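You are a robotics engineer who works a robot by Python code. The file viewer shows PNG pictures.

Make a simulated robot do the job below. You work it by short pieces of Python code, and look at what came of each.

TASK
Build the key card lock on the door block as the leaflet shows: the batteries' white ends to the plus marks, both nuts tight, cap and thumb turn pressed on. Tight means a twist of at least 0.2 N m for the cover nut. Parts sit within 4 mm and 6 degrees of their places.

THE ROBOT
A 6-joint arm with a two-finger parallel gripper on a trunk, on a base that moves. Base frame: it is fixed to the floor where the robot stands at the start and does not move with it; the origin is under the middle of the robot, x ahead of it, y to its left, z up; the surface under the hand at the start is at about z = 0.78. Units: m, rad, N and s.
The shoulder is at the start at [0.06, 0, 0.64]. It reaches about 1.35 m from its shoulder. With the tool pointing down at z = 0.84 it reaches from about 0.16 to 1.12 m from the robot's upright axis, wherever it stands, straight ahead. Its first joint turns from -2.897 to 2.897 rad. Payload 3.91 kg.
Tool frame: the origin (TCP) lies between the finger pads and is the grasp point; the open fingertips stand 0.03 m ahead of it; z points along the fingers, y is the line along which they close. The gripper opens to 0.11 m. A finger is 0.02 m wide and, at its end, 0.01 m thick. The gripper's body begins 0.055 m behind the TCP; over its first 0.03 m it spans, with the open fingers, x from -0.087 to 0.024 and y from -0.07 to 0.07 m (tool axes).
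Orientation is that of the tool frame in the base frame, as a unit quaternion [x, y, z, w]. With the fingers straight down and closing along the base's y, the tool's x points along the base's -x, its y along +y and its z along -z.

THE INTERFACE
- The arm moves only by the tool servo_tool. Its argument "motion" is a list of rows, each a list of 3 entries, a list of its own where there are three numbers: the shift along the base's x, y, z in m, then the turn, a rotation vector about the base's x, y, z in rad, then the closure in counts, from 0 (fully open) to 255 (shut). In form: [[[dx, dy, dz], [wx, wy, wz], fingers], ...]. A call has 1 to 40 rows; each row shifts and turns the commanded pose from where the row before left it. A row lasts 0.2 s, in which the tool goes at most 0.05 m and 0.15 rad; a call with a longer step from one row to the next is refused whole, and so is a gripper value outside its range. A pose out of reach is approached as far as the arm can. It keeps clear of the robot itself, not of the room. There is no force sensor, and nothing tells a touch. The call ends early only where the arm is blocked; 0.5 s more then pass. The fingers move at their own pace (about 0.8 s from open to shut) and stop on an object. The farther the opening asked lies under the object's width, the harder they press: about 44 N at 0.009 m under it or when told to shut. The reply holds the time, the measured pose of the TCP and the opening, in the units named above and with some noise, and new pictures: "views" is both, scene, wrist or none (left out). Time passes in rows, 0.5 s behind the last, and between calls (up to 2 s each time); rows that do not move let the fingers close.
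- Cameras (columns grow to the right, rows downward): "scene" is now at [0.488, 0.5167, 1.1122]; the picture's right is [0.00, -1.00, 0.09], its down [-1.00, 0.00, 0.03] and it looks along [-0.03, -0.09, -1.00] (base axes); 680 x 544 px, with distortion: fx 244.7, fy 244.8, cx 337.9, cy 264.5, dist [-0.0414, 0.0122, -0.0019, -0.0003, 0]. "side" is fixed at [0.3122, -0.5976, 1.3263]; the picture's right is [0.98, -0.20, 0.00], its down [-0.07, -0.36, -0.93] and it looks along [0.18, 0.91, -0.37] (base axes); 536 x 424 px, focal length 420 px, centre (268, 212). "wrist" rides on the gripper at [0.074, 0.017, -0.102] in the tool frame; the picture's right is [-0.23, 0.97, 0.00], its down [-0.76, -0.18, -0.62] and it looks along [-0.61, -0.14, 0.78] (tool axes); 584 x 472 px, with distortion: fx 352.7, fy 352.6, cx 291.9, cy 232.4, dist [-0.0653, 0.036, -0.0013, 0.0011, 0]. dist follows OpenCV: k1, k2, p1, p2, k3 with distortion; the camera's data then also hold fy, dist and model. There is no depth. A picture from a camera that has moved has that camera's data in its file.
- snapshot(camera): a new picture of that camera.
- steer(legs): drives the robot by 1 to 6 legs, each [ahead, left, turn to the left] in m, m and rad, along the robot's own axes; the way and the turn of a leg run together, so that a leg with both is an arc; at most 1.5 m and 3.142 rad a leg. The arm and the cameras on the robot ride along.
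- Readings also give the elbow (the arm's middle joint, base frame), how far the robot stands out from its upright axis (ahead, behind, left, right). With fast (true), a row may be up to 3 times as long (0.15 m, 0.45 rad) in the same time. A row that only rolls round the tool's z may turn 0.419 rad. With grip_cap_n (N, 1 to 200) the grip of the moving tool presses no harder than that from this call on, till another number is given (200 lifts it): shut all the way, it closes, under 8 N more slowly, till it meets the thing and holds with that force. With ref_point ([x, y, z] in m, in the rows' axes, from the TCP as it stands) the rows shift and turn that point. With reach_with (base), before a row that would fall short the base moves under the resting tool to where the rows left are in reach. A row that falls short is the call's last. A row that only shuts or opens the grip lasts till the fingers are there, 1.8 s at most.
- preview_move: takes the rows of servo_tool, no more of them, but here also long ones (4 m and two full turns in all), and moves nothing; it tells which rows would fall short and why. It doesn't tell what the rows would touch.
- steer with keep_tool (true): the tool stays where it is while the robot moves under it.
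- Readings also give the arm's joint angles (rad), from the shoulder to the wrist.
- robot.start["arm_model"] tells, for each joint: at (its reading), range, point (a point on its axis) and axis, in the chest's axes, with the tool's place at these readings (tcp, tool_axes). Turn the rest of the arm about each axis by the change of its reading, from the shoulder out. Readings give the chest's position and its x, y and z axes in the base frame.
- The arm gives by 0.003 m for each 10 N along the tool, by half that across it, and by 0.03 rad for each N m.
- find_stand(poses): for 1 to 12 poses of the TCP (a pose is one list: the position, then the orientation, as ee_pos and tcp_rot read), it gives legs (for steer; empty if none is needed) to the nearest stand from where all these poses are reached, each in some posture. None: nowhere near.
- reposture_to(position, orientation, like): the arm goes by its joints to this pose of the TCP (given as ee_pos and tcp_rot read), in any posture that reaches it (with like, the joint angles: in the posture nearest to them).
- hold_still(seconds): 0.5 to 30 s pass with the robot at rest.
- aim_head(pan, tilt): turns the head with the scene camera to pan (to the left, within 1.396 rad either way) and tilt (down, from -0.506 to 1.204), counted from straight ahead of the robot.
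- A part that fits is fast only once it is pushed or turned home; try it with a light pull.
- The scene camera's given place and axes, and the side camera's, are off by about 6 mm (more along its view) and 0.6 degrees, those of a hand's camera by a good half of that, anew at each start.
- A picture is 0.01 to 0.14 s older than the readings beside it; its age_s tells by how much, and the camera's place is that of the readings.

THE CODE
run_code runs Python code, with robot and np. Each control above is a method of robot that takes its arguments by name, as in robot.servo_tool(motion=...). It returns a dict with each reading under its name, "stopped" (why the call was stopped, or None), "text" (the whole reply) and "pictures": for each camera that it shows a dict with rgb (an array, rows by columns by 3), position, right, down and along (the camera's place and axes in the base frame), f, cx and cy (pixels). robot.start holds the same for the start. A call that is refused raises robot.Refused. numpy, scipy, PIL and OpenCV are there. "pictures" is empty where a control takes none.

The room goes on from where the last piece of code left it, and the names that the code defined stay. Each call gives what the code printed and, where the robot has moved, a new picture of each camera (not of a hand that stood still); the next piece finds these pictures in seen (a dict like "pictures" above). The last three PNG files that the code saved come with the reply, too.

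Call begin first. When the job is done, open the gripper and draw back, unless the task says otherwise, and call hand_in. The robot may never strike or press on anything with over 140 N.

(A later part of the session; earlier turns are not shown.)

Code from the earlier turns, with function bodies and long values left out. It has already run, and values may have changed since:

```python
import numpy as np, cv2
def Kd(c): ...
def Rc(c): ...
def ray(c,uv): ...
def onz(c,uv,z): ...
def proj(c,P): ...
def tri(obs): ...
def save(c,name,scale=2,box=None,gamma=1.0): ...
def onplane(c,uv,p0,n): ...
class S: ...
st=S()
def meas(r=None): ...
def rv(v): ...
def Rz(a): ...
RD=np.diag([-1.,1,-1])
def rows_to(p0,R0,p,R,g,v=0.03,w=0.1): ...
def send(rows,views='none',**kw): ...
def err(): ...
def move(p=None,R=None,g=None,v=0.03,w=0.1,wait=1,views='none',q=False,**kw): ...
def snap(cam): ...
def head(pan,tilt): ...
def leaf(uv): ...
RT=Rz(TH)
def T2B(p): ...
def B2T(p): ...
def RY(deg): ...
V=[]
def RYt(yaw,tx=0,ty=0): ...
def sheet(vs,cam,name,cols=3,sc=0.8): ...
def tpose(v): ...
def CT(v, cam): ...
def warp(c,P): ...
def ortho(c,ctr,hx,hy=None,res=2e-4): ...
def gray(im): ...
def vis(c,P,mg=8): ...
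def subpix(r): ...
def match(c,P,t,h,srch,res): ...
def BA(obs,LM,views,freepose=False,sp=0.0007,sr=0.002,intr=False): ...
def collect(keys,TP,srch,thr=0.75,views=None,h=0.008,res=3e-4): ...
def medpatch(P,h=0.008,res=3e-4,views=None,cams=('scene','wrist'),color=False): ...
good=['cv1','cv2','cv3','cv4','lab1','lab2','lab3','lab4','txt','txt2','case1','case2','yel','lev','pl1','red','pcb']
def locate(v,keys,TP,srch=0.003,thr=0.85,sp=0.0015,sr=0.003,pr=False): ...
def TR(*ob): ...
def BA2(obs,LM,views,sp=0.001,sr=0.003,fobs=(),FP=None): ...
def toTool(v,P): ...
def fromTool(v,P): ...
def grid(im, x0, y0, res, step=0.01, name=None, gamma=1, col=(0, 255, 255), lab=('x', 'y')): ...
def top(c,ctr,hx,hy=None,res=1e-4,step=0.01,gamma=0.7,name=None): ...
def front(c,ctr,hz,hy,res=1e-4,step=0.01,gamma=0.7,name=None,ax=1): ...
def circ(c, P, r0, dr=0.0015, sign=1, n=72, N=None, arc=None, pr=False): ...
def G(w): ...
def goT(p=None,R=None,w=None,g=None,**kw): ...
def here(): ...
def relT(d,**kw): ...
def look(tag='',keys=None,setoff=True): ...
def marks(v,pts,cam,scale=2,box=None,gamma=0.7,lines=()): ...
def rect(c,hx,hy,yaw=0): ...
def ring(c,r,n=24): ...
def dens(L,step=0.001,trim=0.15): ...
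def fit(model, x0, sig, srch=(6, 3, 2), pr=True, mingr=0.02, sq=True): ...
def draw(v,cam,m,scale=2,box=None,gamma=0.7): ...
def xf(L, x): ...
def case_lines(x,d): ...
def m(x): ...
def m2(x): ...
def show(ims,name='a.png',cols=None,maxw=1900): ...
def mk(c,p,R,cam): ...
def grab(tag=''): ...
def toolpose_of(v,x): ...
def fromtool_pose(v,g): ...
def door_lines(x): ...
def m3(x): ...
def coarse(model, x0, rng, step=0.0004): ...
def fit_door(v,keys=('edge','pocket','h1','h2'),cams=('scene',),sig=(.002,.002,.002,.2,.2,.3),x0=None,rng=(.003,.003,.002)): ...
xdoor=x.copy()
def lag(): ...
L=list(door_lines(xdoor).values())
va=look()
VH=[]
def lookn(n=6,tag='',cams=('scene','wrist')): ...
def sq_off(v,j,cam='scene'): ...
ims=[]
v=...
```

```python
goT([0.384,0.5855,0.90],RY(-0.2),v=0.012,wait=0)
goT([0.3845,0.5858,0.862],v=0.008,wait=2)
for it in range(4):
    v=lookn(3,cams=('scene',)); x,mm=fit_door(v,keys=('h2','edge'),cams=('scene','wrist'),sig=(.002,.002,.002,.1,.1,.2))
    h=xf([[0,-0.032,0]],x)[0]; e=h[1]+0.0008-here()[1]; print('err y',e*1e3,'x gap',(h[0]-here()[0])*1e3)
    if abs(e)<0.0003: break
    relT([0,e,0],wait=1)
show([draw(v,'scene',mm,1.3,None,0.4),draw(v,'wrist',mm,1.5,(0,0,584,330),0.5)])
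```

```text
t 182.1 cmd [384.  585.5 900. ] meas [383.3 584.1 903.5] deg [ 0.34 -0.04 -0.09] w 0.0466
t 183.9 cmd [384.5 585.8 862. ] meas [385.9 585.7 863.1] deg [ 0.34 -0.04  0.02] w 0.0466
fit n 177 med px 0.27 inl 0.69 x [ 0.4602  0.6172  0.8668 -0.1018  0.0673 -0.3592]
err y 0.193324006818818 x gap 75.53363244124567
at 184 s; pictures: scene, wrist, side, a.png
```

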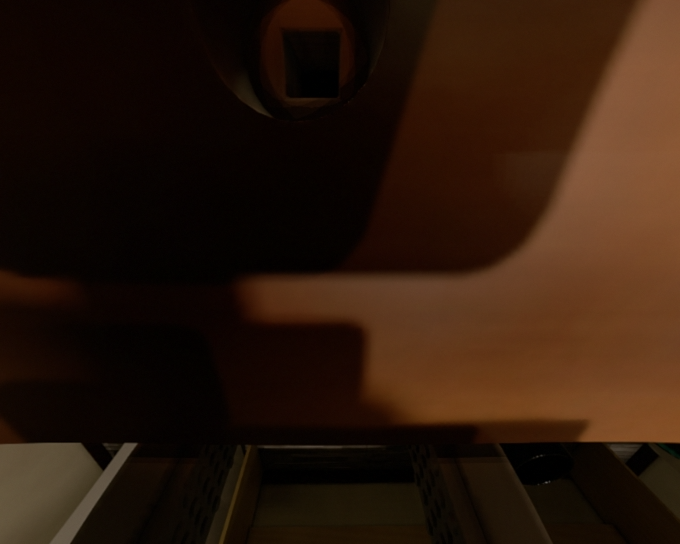

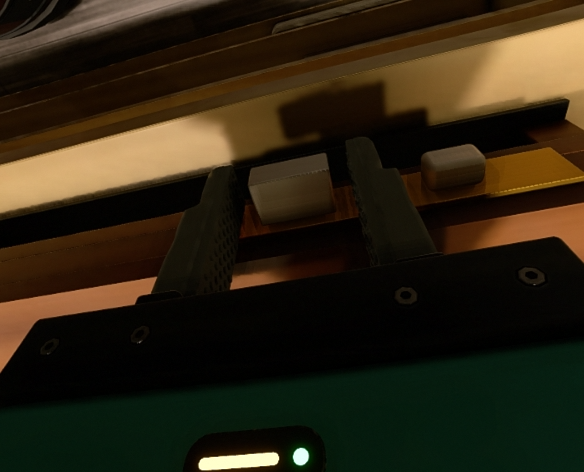

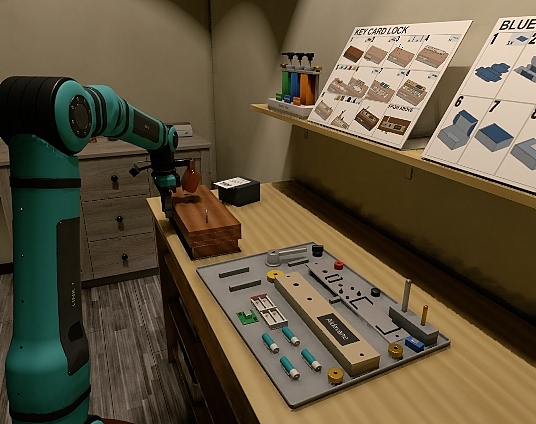

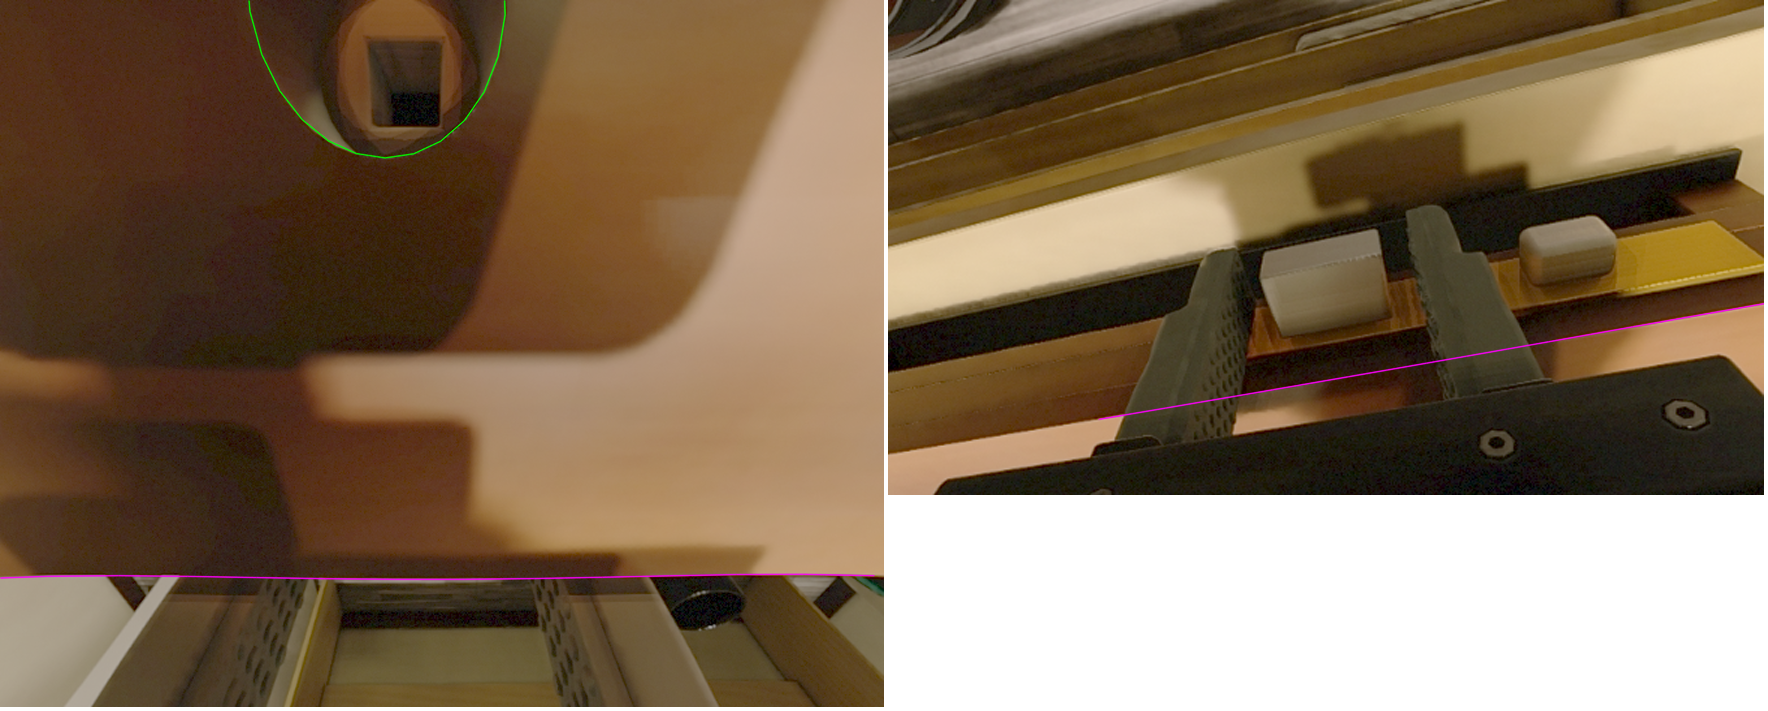

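```python
def off2(v):
    x,mm=fit_door(v,keys=('h2','edge'),cams=('scene','wrist'),sig=(.002,.002,.002,.1,.1,.2)); c=CT(v,'scene')
    h=xf([[0,-0.032,-0.0145]],x)[0]
    m=lambda y:[(c,rect([y[0],y[1],y[2]],0.0037,0.0037,x[5]))]
    y=coarse(m,h+[0,-0.0005,0],(.0015,.0015,0),0.0002); y=fit(m,y,[.002,.002,.0003],srch=(3,2))
    print('offset mm',np.round((y-h)*1e3,2)); return y-h,draw(v,'scene',mm+m(y),3,(180,0,440,150),0.4)
e,im=off2(v); ims=[im]
goT(g=255,wait=2)
for it in range(4):
    v=lookn(3,cams=('scene',)); e,im=off2(v); ims.append(im)
    if abs(e[1])<0.00025: break
    relT([0.0003,-e[1],0],wait=1)
show(ims,cols=2)
```

```text
fit n 177 med px 0.27 inl 0.69 x [ 0.4602  0.6172  0.8668 -0.1018  0.0673 -0.3592]
fit n 40 med px 0.18 inl 1.0 x [0.4601 0.5848 0.8523]
offset mm [ 0.11 -0.4  -0.03]
t 185.1 cmd [384.5 585.8 862. ] meas [385.8 586.1 863.2] deg [ 0.24  0.09 -0.09] w 0.0314
fit n 172 med px 0.29 inl 0.74 x [ 0.4604  0.6168  0.8668 -0.0229  0.0133 -0.3678]
fit n 40 med px 0.16 inl 1.0 x [0.4601 0.585  0.8523]
offset mm [-0.02  0.17  0.03]
at 185 s; pictures: scene, wrist, side, a.png
```

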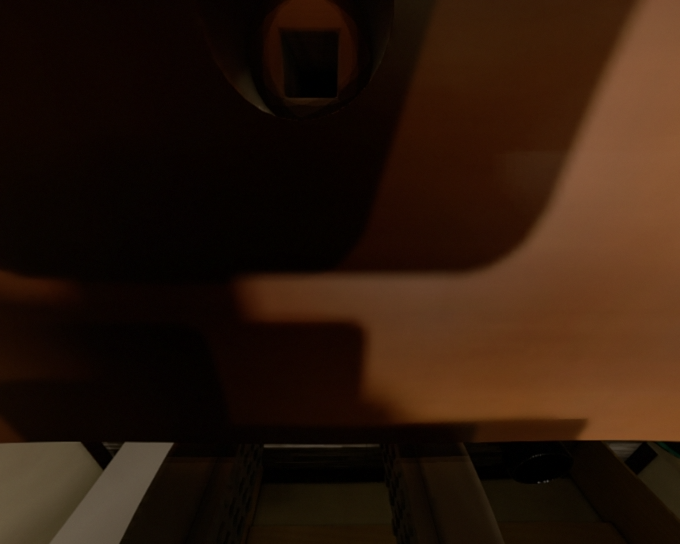

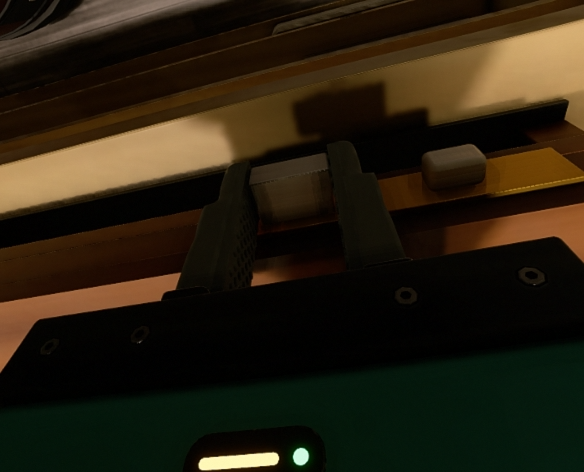

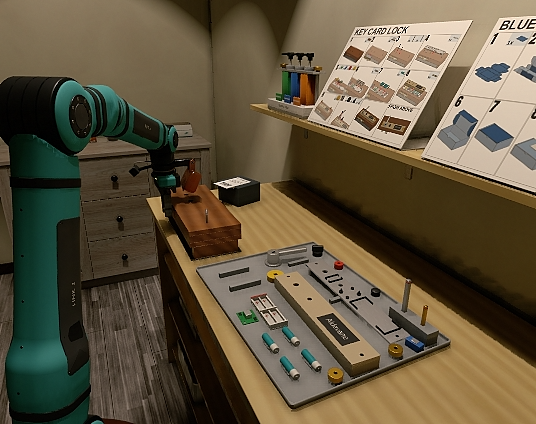

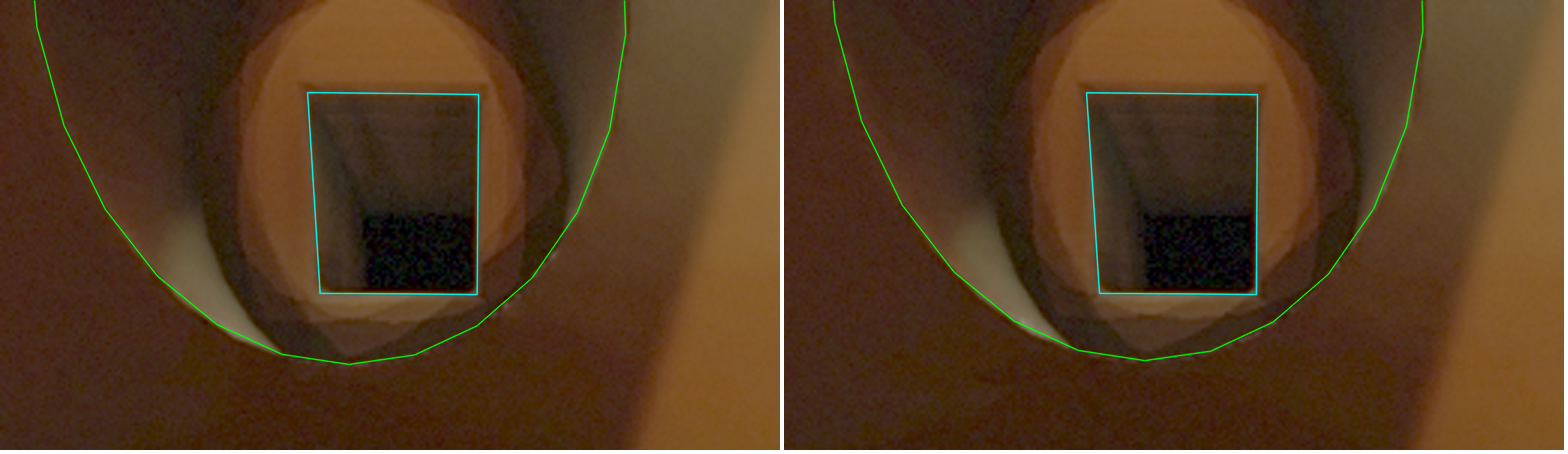

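```python
goT(w=0.046,wait=2); v=lookn(3,cams=('scene',)); e,im=off2(v)
relT([-0.004,0,0.05],v=0.012,wait=0)
goT([0.39,0.55,1.0],wait=0,w=0.03)
goT([0.52,0.0,1.0],RY(0),wait=0,v=0.04)
head(0,-0.45)
VS=[]
for p in [(0.57,-0.08,0.93),(0.57,-0.08,1.04)]:
    goT(p,RYt(0,0,-40),wait=2); VS.append(look('shelf'))
show([marks(v,[],'scene',1.3,lines=[[[0.79,0.1,z],[0.79,-0.25,z]] for z in (1.113,1.093)]) for v in VS])
```

```text
t 186.4 cmd [384.5 585.8 862. ] meas [385.9 585.7 862.8] deg [0.26 0.32 0.02] w 0.0467
fit n 170 med px 0.26 inl 0.71 x [ 0.4603  0.6172  0.8674  0.0352 -0.1195 -0.3601]
fit n 40 med px 0.08 inl 1.0 x [0.4601 0.5853 0.8529]
offset mm [0.05 0.09 0.  ]
t 188.2 cmd [380.5 585.8 912. ] meas [382.  586.5 913.8] deg [0.26 0.32 0.02] w 0.0467
t 189.5 cmd [ 390.  550. 1000.] meas [ 391.3  549.6 1002.2] deg [0.14 0.22 0.02] w 0.0307
t 193.8 cmd [ 520.    0. 1000.] meas [ 521.3   -0.5 1002.5] deg [ 0.33 -0.15 -0.07] w 0.0307
t 197.5 cmd [570. -80. 930.] meas [570.4 -80.2 932.3] deg [ 0.17 -0.02  0.28] w 0.0307
t 199.4 cmd [ 570.  -80. 1040.] meas [ 571.4  -82.  1041. ] deg [ 0.17 -0.02  0.28] w 0.0307
at 200 s; pictures: scene, wrist, side, a.png
```

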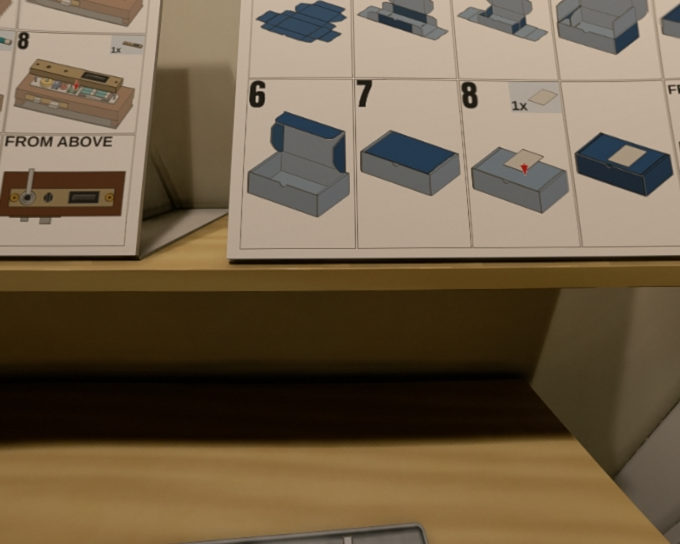

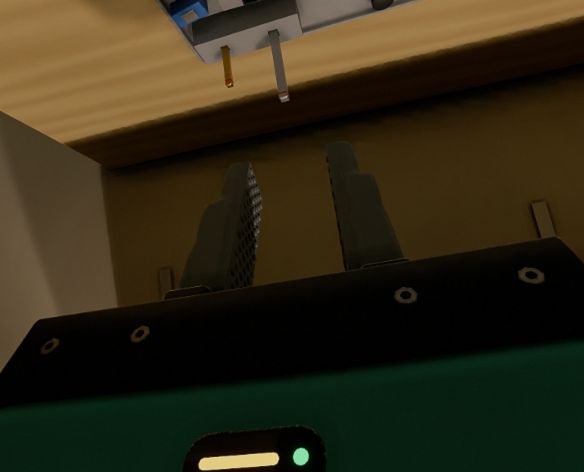

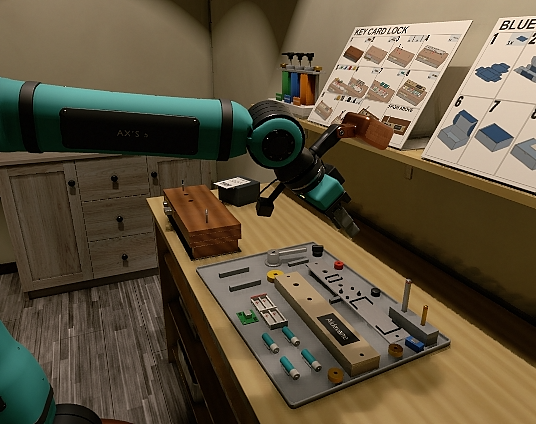

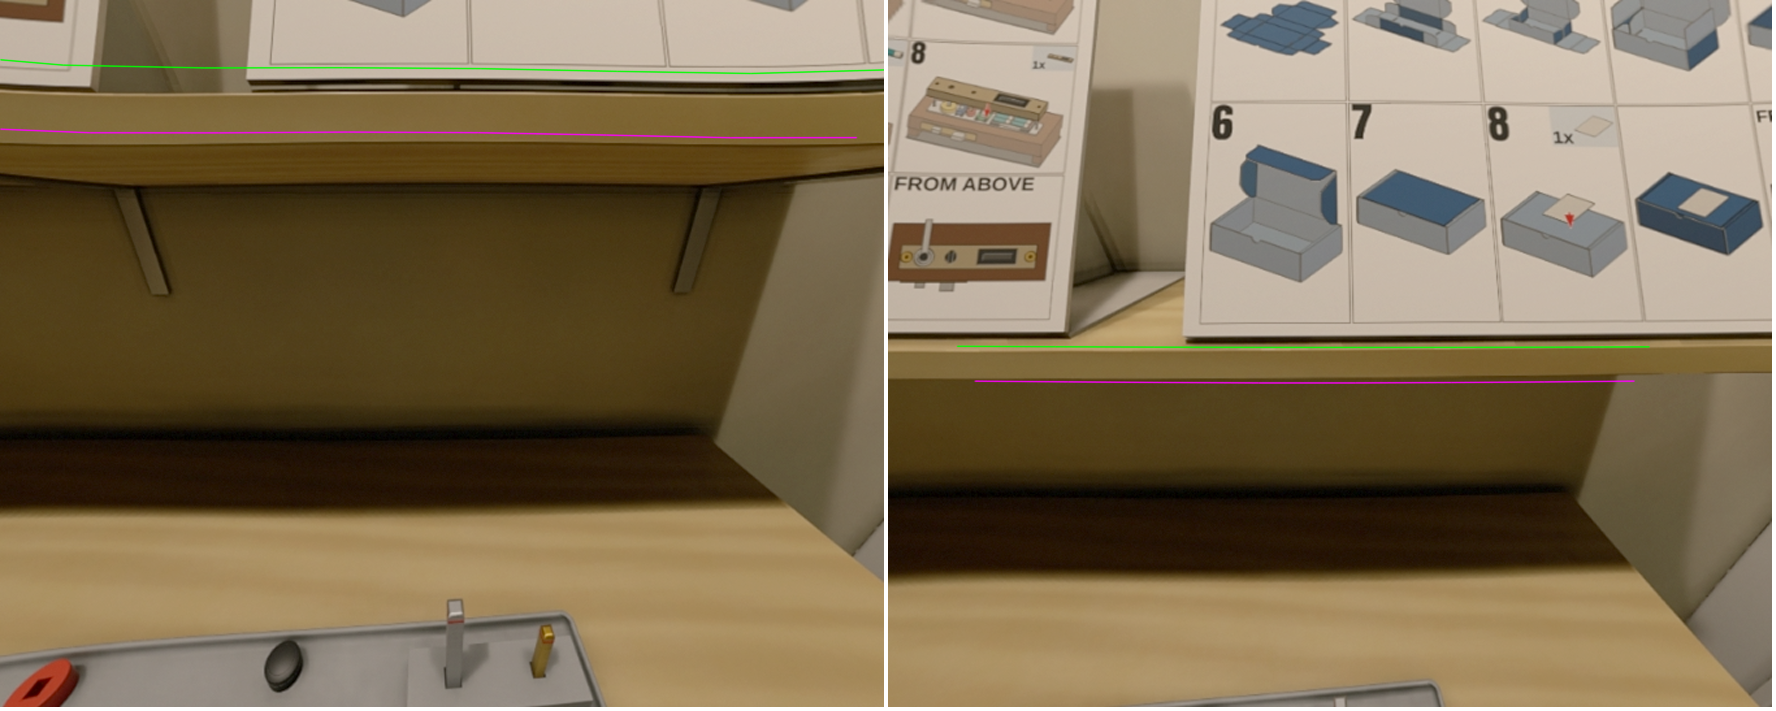

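```python
def edge_xz(a,b):
    A=[];B=[]
    for v,uv in zip(VS,(a,b)):
        c=CT(v,'scene'); d=ray(c,uv)[0]; n=np.array([d[2],-d[0]]); A.append(n); B.append(n@c['position'][[0,2]])
    return np.linalg.solve(A,B)
print('top',edge_xz((340,93/1.3),(340,349/1.3)),'bottom',edge_xz((340,141/1.3),(340,377/1.3)))
goT([0.57,-0.08,0.98],RYt(0,0,-22),wait=0); head(0,0.45)
n0=len(V)
for p in [(0.66,-0.11,0.93),(0.70,-0.11,0.925)]:
    goT(p,RYt(0,0,-22),wait=2,v=0.015); v=look('sp',good+['nut1','pl4'],setoff=False); print(st.r['stands out'])
show([marks(v,[],cam,1.35) for v in V[n0:] for cam in ['scene','wrist']],cols=2)
```

```text
top [0.7989 1.1078] bottom [0.7986 1.0913]
t 200.9 cmd [570. -80. 980.] meas [571.7 -81.4 982.7] deg [ 0.11 -0.04  0.07] w 0.0307
t 204.7 cmd [ 660. -110.  930.] meas [ 660.5 -109.9  930.9] deg [ 0.08 -0.04  0.18] w 0.0307
n 2 res 0.14 dp [-0.89 -1.27  1.87] dr [ 0.01 -0.01  0.08]
[0.743, 0.305, 0.305, 0.305]
t 206.0 cmd [ 700. -110.  925.] meas [ 701.2 -110.6  926.9] deg [ 0.08 -0.04  0.18] w 0.0307
n 4 res 0.11 dp [ 0.91 -1.62  3.47] dr [ 0.09 -0.01  0.14]
[0.783, 0.305, 0.305, 0.305]
at 206 s; pictures: scene, wrist, side, a.png
```

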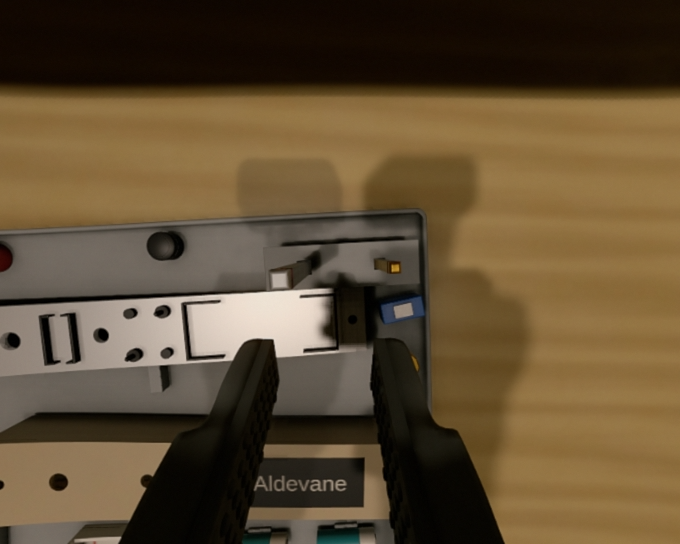

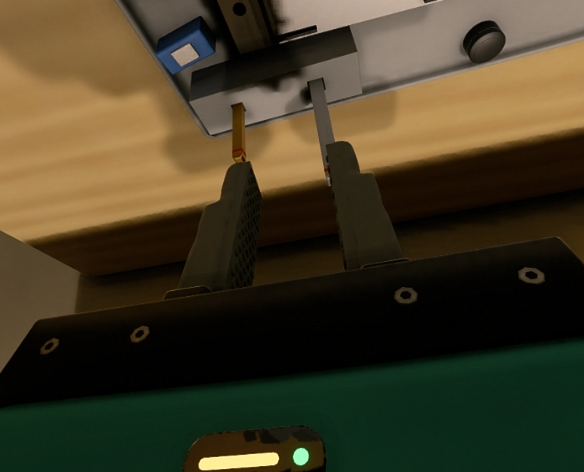

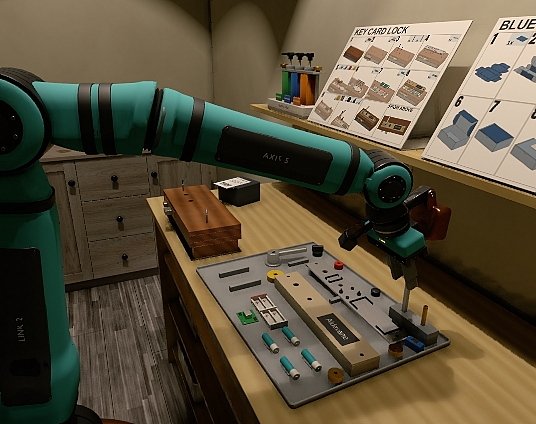

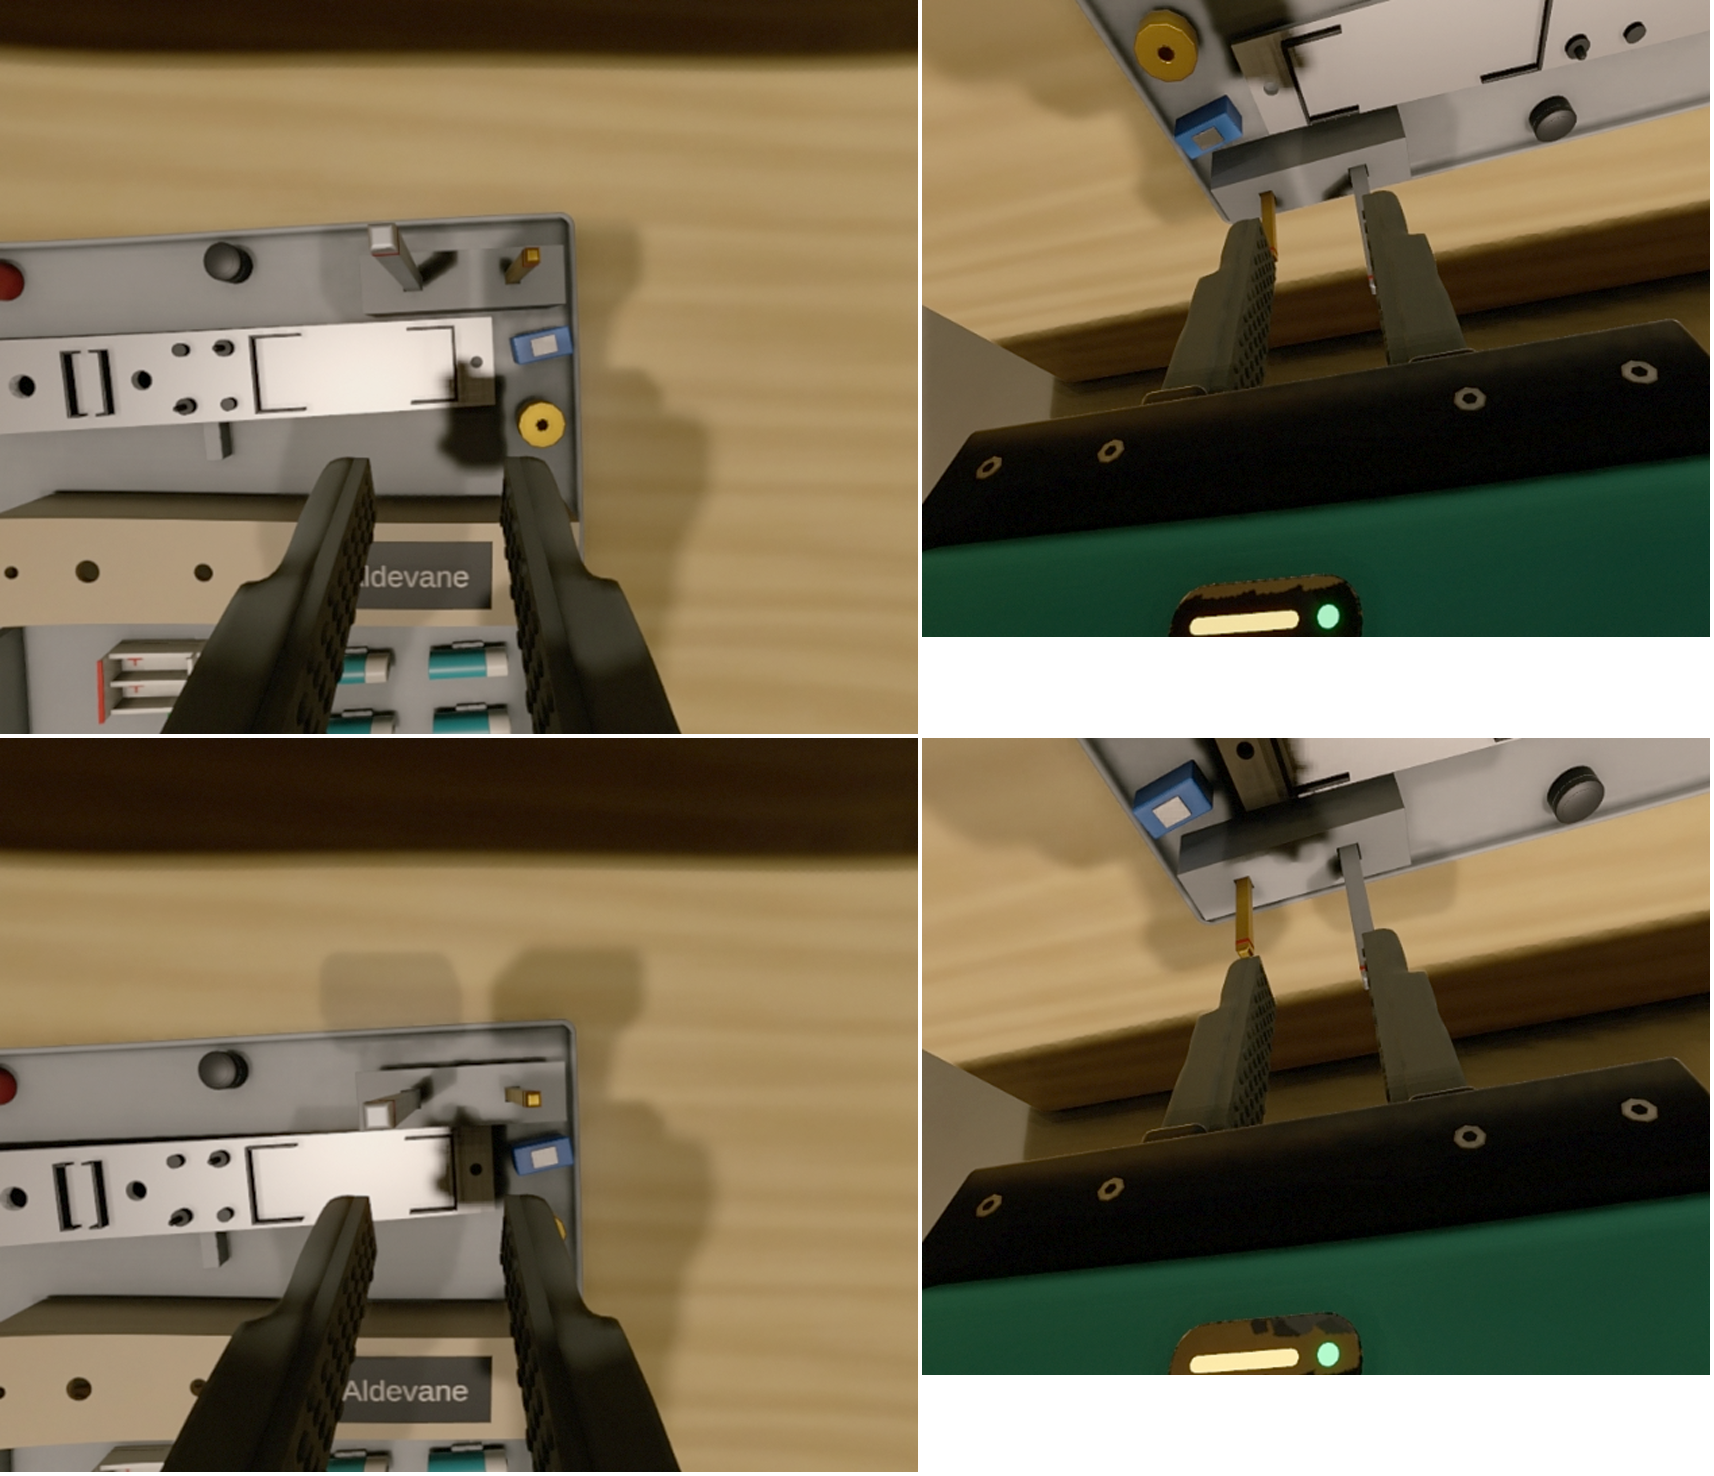

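```python
i=n0
print('steel top'); a1=TR((i,'scene',np.array((382,237))/1.35),(i+1,'scene',np.array((376,1113-738))/1.35))
print('brass top'); a2=TR((i,'scene',np.array((532,255))/1.35),(i+1,'scene',np.array((533,1099-738))/1.35),(i+1,'wrist',np.array((1246-922,953-738))/1.35))
print('rack corners'); TR((i,'scene',np.array((362,313))/1.35),(i,'wrist',np.array((1404-922,138))/1.35)); TR((i,'scene',np.array((566,303))/1.35),(i,'wrist',np.array((1211-922,190))/1.35))
v=V[i+1]
show([top(CT(v,'scene'),[0.739,-0.09,a1[2]],0.012,res=5e-5,step=0.005),top(CT(v,'scene'),[0.74,-0.14,a2[2]],0.012,res=5e-5,step=0.005),top(CT(V[i],'scene'),[0.739,-0.115,0.815],0.025,0.055,res=1.25e-4),
      front(CT(v,'wrist'),[0.735,-0.115,0.85],0.045,0.04,res=1e-4),front(CT(V[8],'scene'),[0.735,-0.085,0.84],0.055,0.03,res=1.25e-4,ax=0)],cols=3)
```

```text
steel top
[ 0.7387 -0.0922  0.882 ] [[-1.3, -0.2], [1.3, 0.0]]
brass top
[ 0.7408 -0.1439  0.8588] [[-0.2, -2.7], [-0.8, 1.7], [-1.1, -0.6]]
rack corners
[ 0.7212 -0.0679  0.8137] [[0.2, 0.0], [0.2, 0.0]]
[ 0.7268 -0.172   0.8139] [[-0.8, -0.0], [-0.6, 0.3]]
at 206 s; pictures: a.png
```

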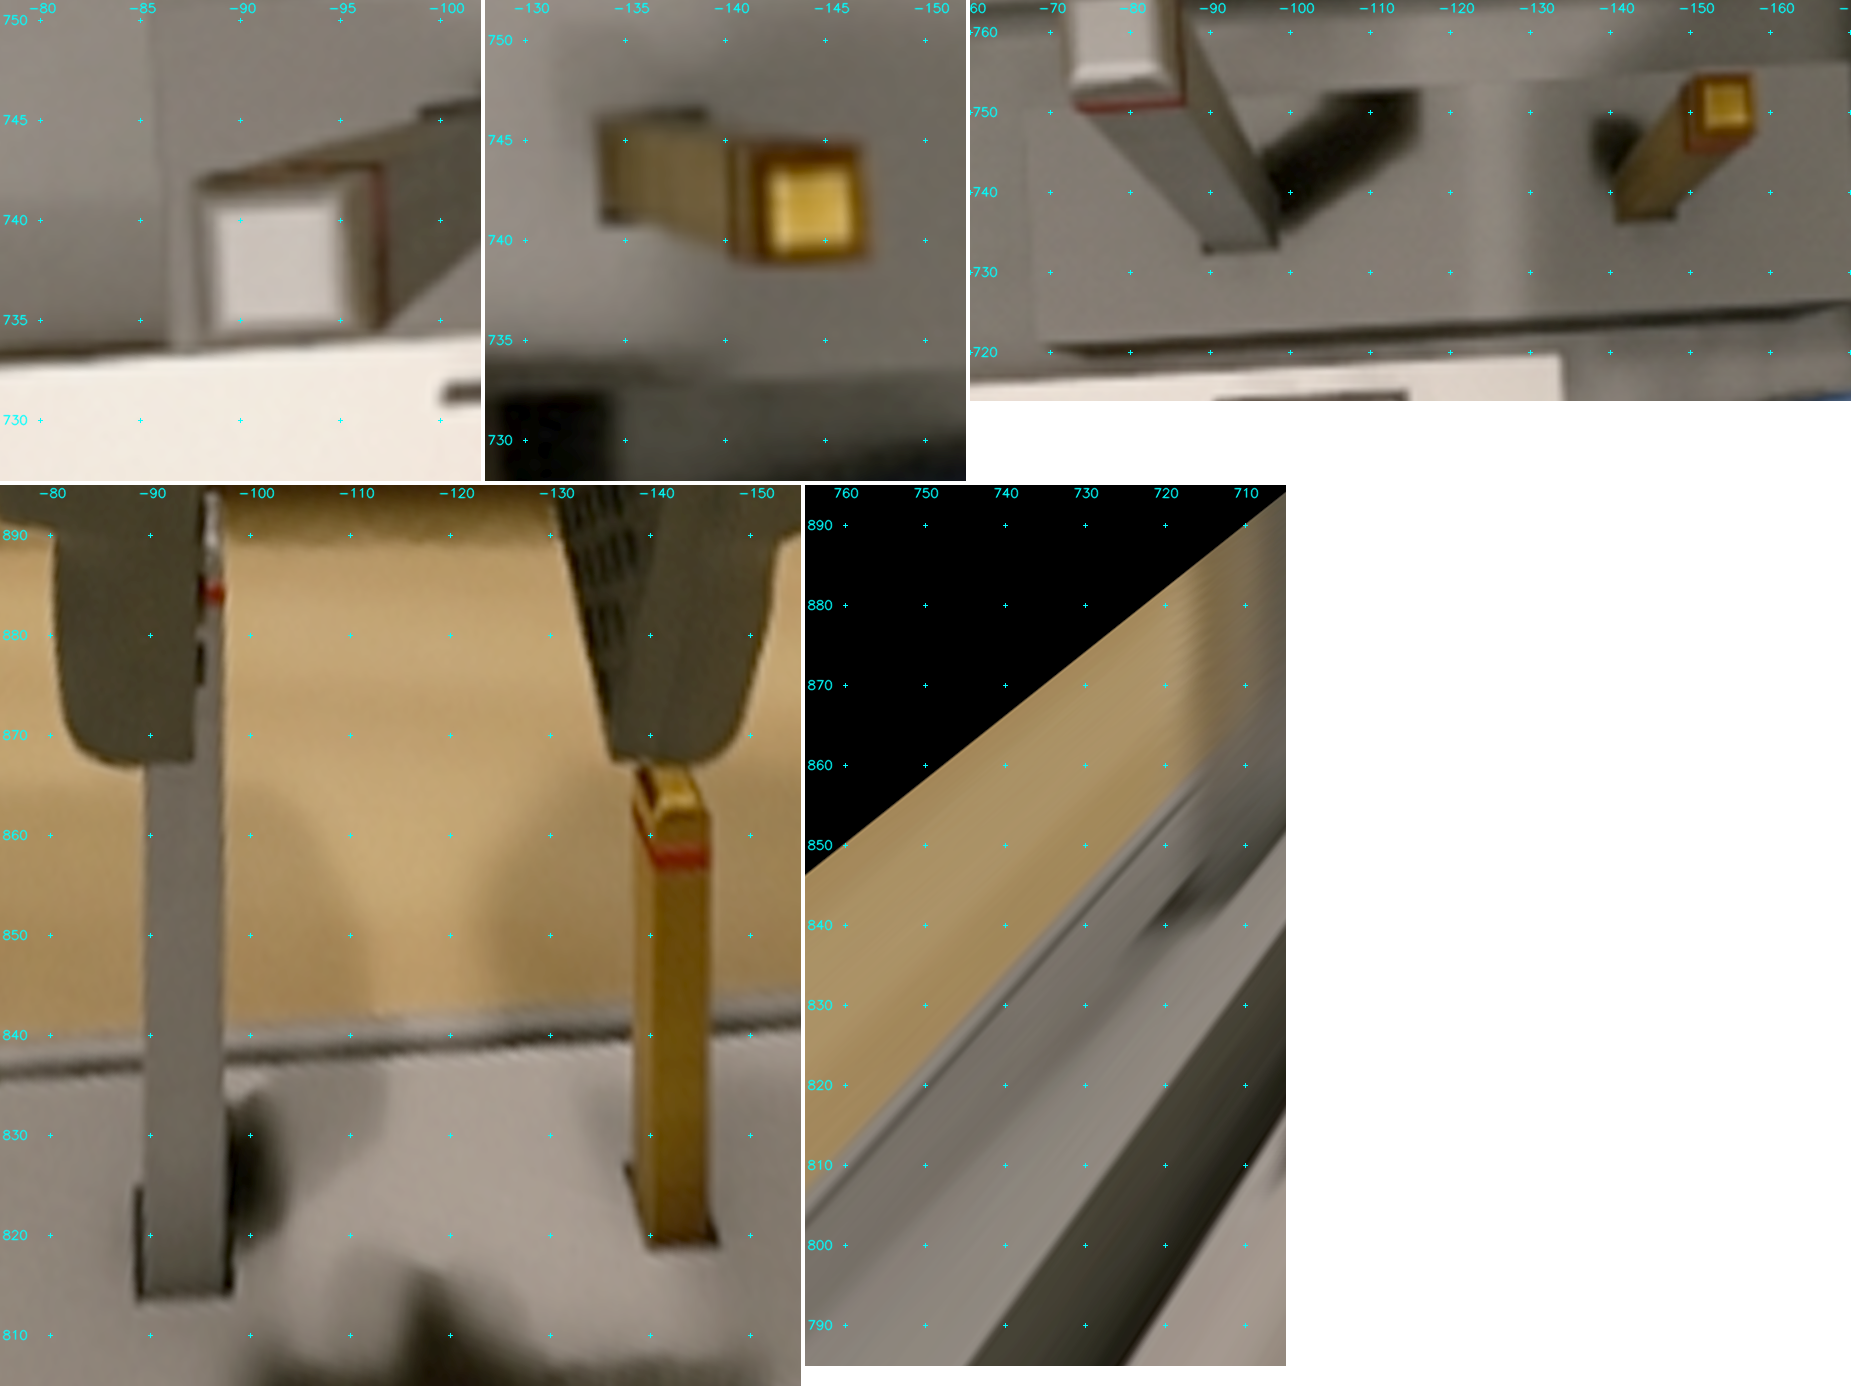

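```python
def RP(yaw,pitch): return RT@Rz(np.radians(yaw))@rv([0,-np.radians(pitch),0])@RD
def bar_lines(x,a,z0,z1,c,faces=True):
    # vertical edges of a square bar that make its outline (and the near edges) as seen from c
    out=[]; C=(np.array(c['position'])-x[:3])@rv(np.radians(x[3:6]))
    for sx,sy in [(1,1),(1,-1),(-1,-1),(-1,1)]:
        f=[C[0]*sx>a,C[1]*sy>a]
        if f[0]!=f[1]: out.append((c,xf([[sx*a,sy*a,z0],[sx*a,sy*a,z1]],x)))
    return out
st.off=np.array([0.0005,-0.0005,0.001])
Rs=RP(3.1,22)
goT([0.716,-0.0945,0.925],Rs,w=0.03,wait=0,v=0.012)
goT([0.7324,-0.0938,0.884],Rs,wait=2,v=0.008)
v=look('sp')
cs,cw=CT(v,'scene'),CT(v,'wrist')
m=lambda x:bar_lines(x,0.004,-0.07,-0.04,cs)+bar_lines(x,0.004,-0.07,-0.04,cw)+[(cs,xf(rect([0,0,0],0.003,0.003),x))]
x0=np.array([0.738,-0.0935,0.889,0,0,3.1]); print(st.r['stands out'])
show([draw(v,'scene',m(x0),2.5,(170,150,500,500)),draw(v,'wrist',m(x0),3,(150,0,450,290))])
```

```text
t 207.3 cmd [716.  -94.5 925. ] meas [717.3 -93.8 928.4] deg [0.1  0.23 0.14] w 0.0307
t 209.0 cmd [732.4 -93.8 884. ] meas [730.7 -94.1 886.1] deg [0.2  0.11 0.16] w 0.0307
[0.81, 0.305, 0.305, 0.305]
at 209 s; pictures: scene, wrist, side, a.png
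```

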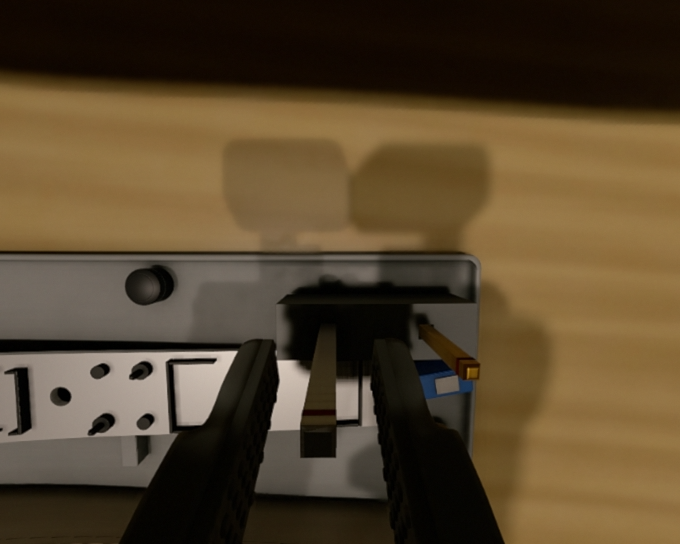

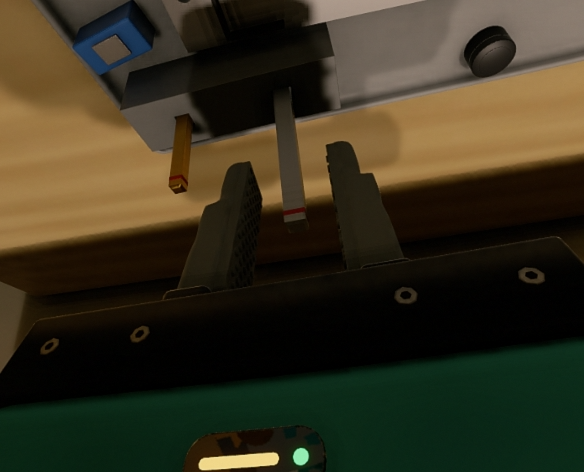

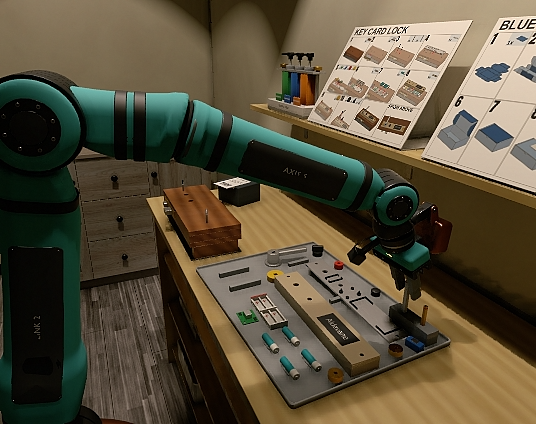

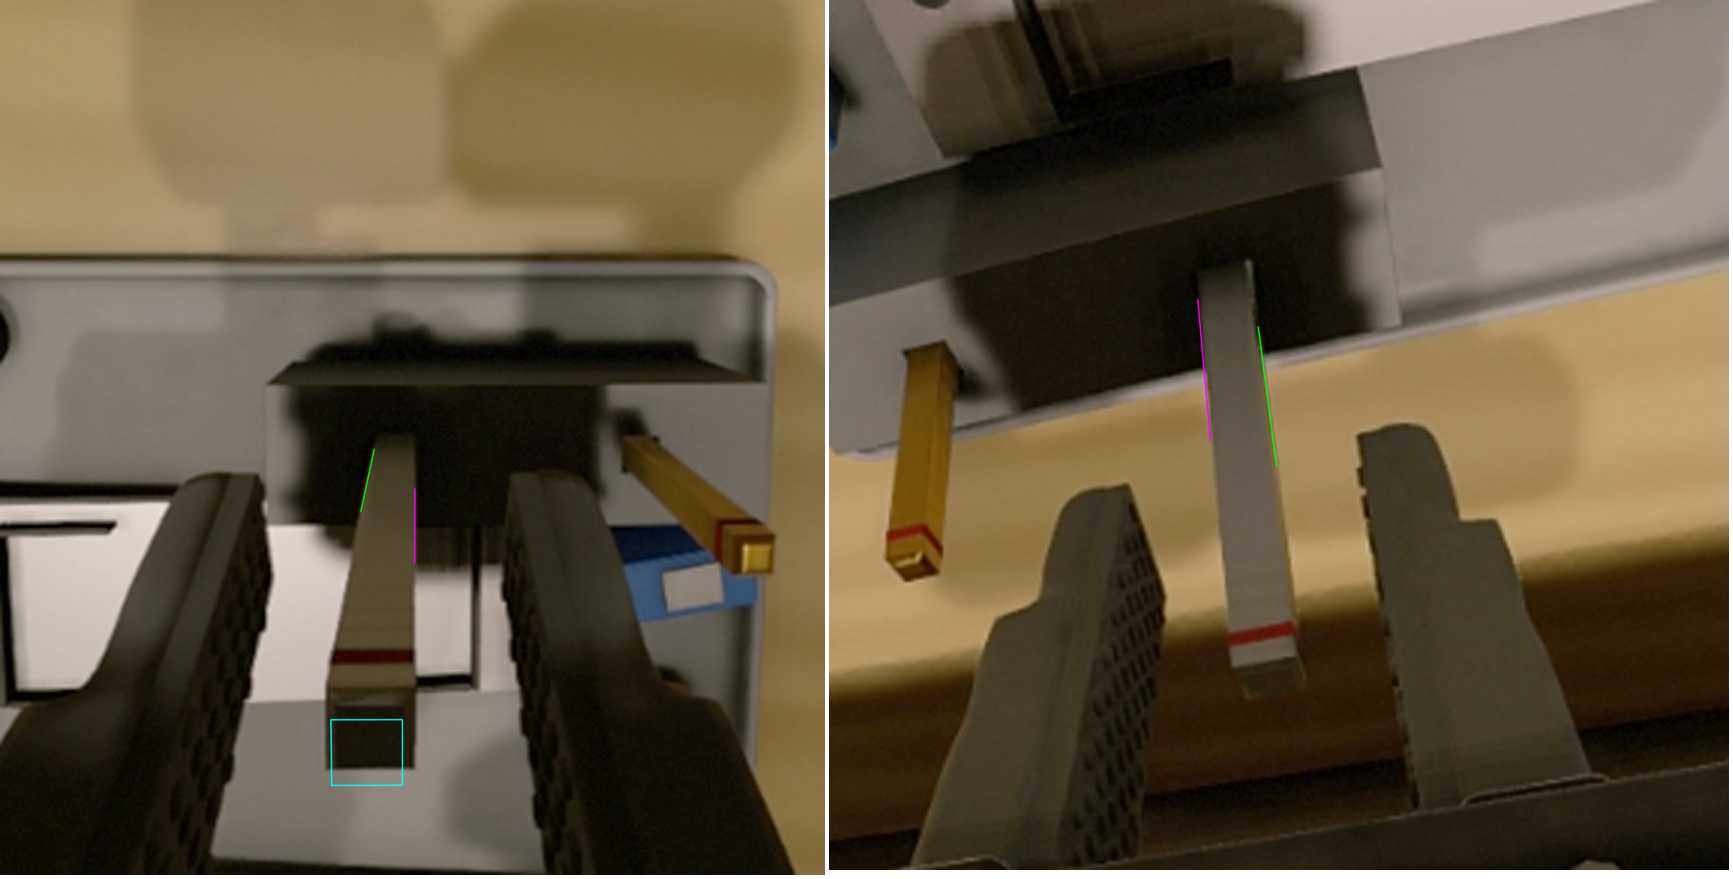

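```python
goT(g=255,wait=2)
relT([0,0,0.037],v=0.005,wait=1)
v=look()
relT([-0.06,0,0.0],v=0.012,wait=0)
goT([0.64,0.0,0.96],RP(0,22),wait=2)
v=look('inhand')
show([marks(v,[],'scene',4,(240,240,420,480)),marks(v,[],'wrist',4,(200,20,400,260))])
```

```text
t 210.3 cmd [732.4 -93.8 884. ] meas [730.6 -94.  885.6] deg [0.1  0.23 0.14] w 0.0069
t 212.3 cmd [732.4 -93.8 921. ] meas [734.1 -93.  921.8] deg [0.19 0.23 0.28] w 0.0069
t 214.1 cmd [672.4 -93.8 921. ] meas [673.5 -93.3 922.7] deg [0.19 0.23 0.28] w 0.0069
t 215.4 cmd [640.   0. 960.] meas [641.    1.5 961.7] deg [0.24 0.17 0.1 ] w 0.0069
at 216 s; pictures: scene, wrist, side, a.png
```

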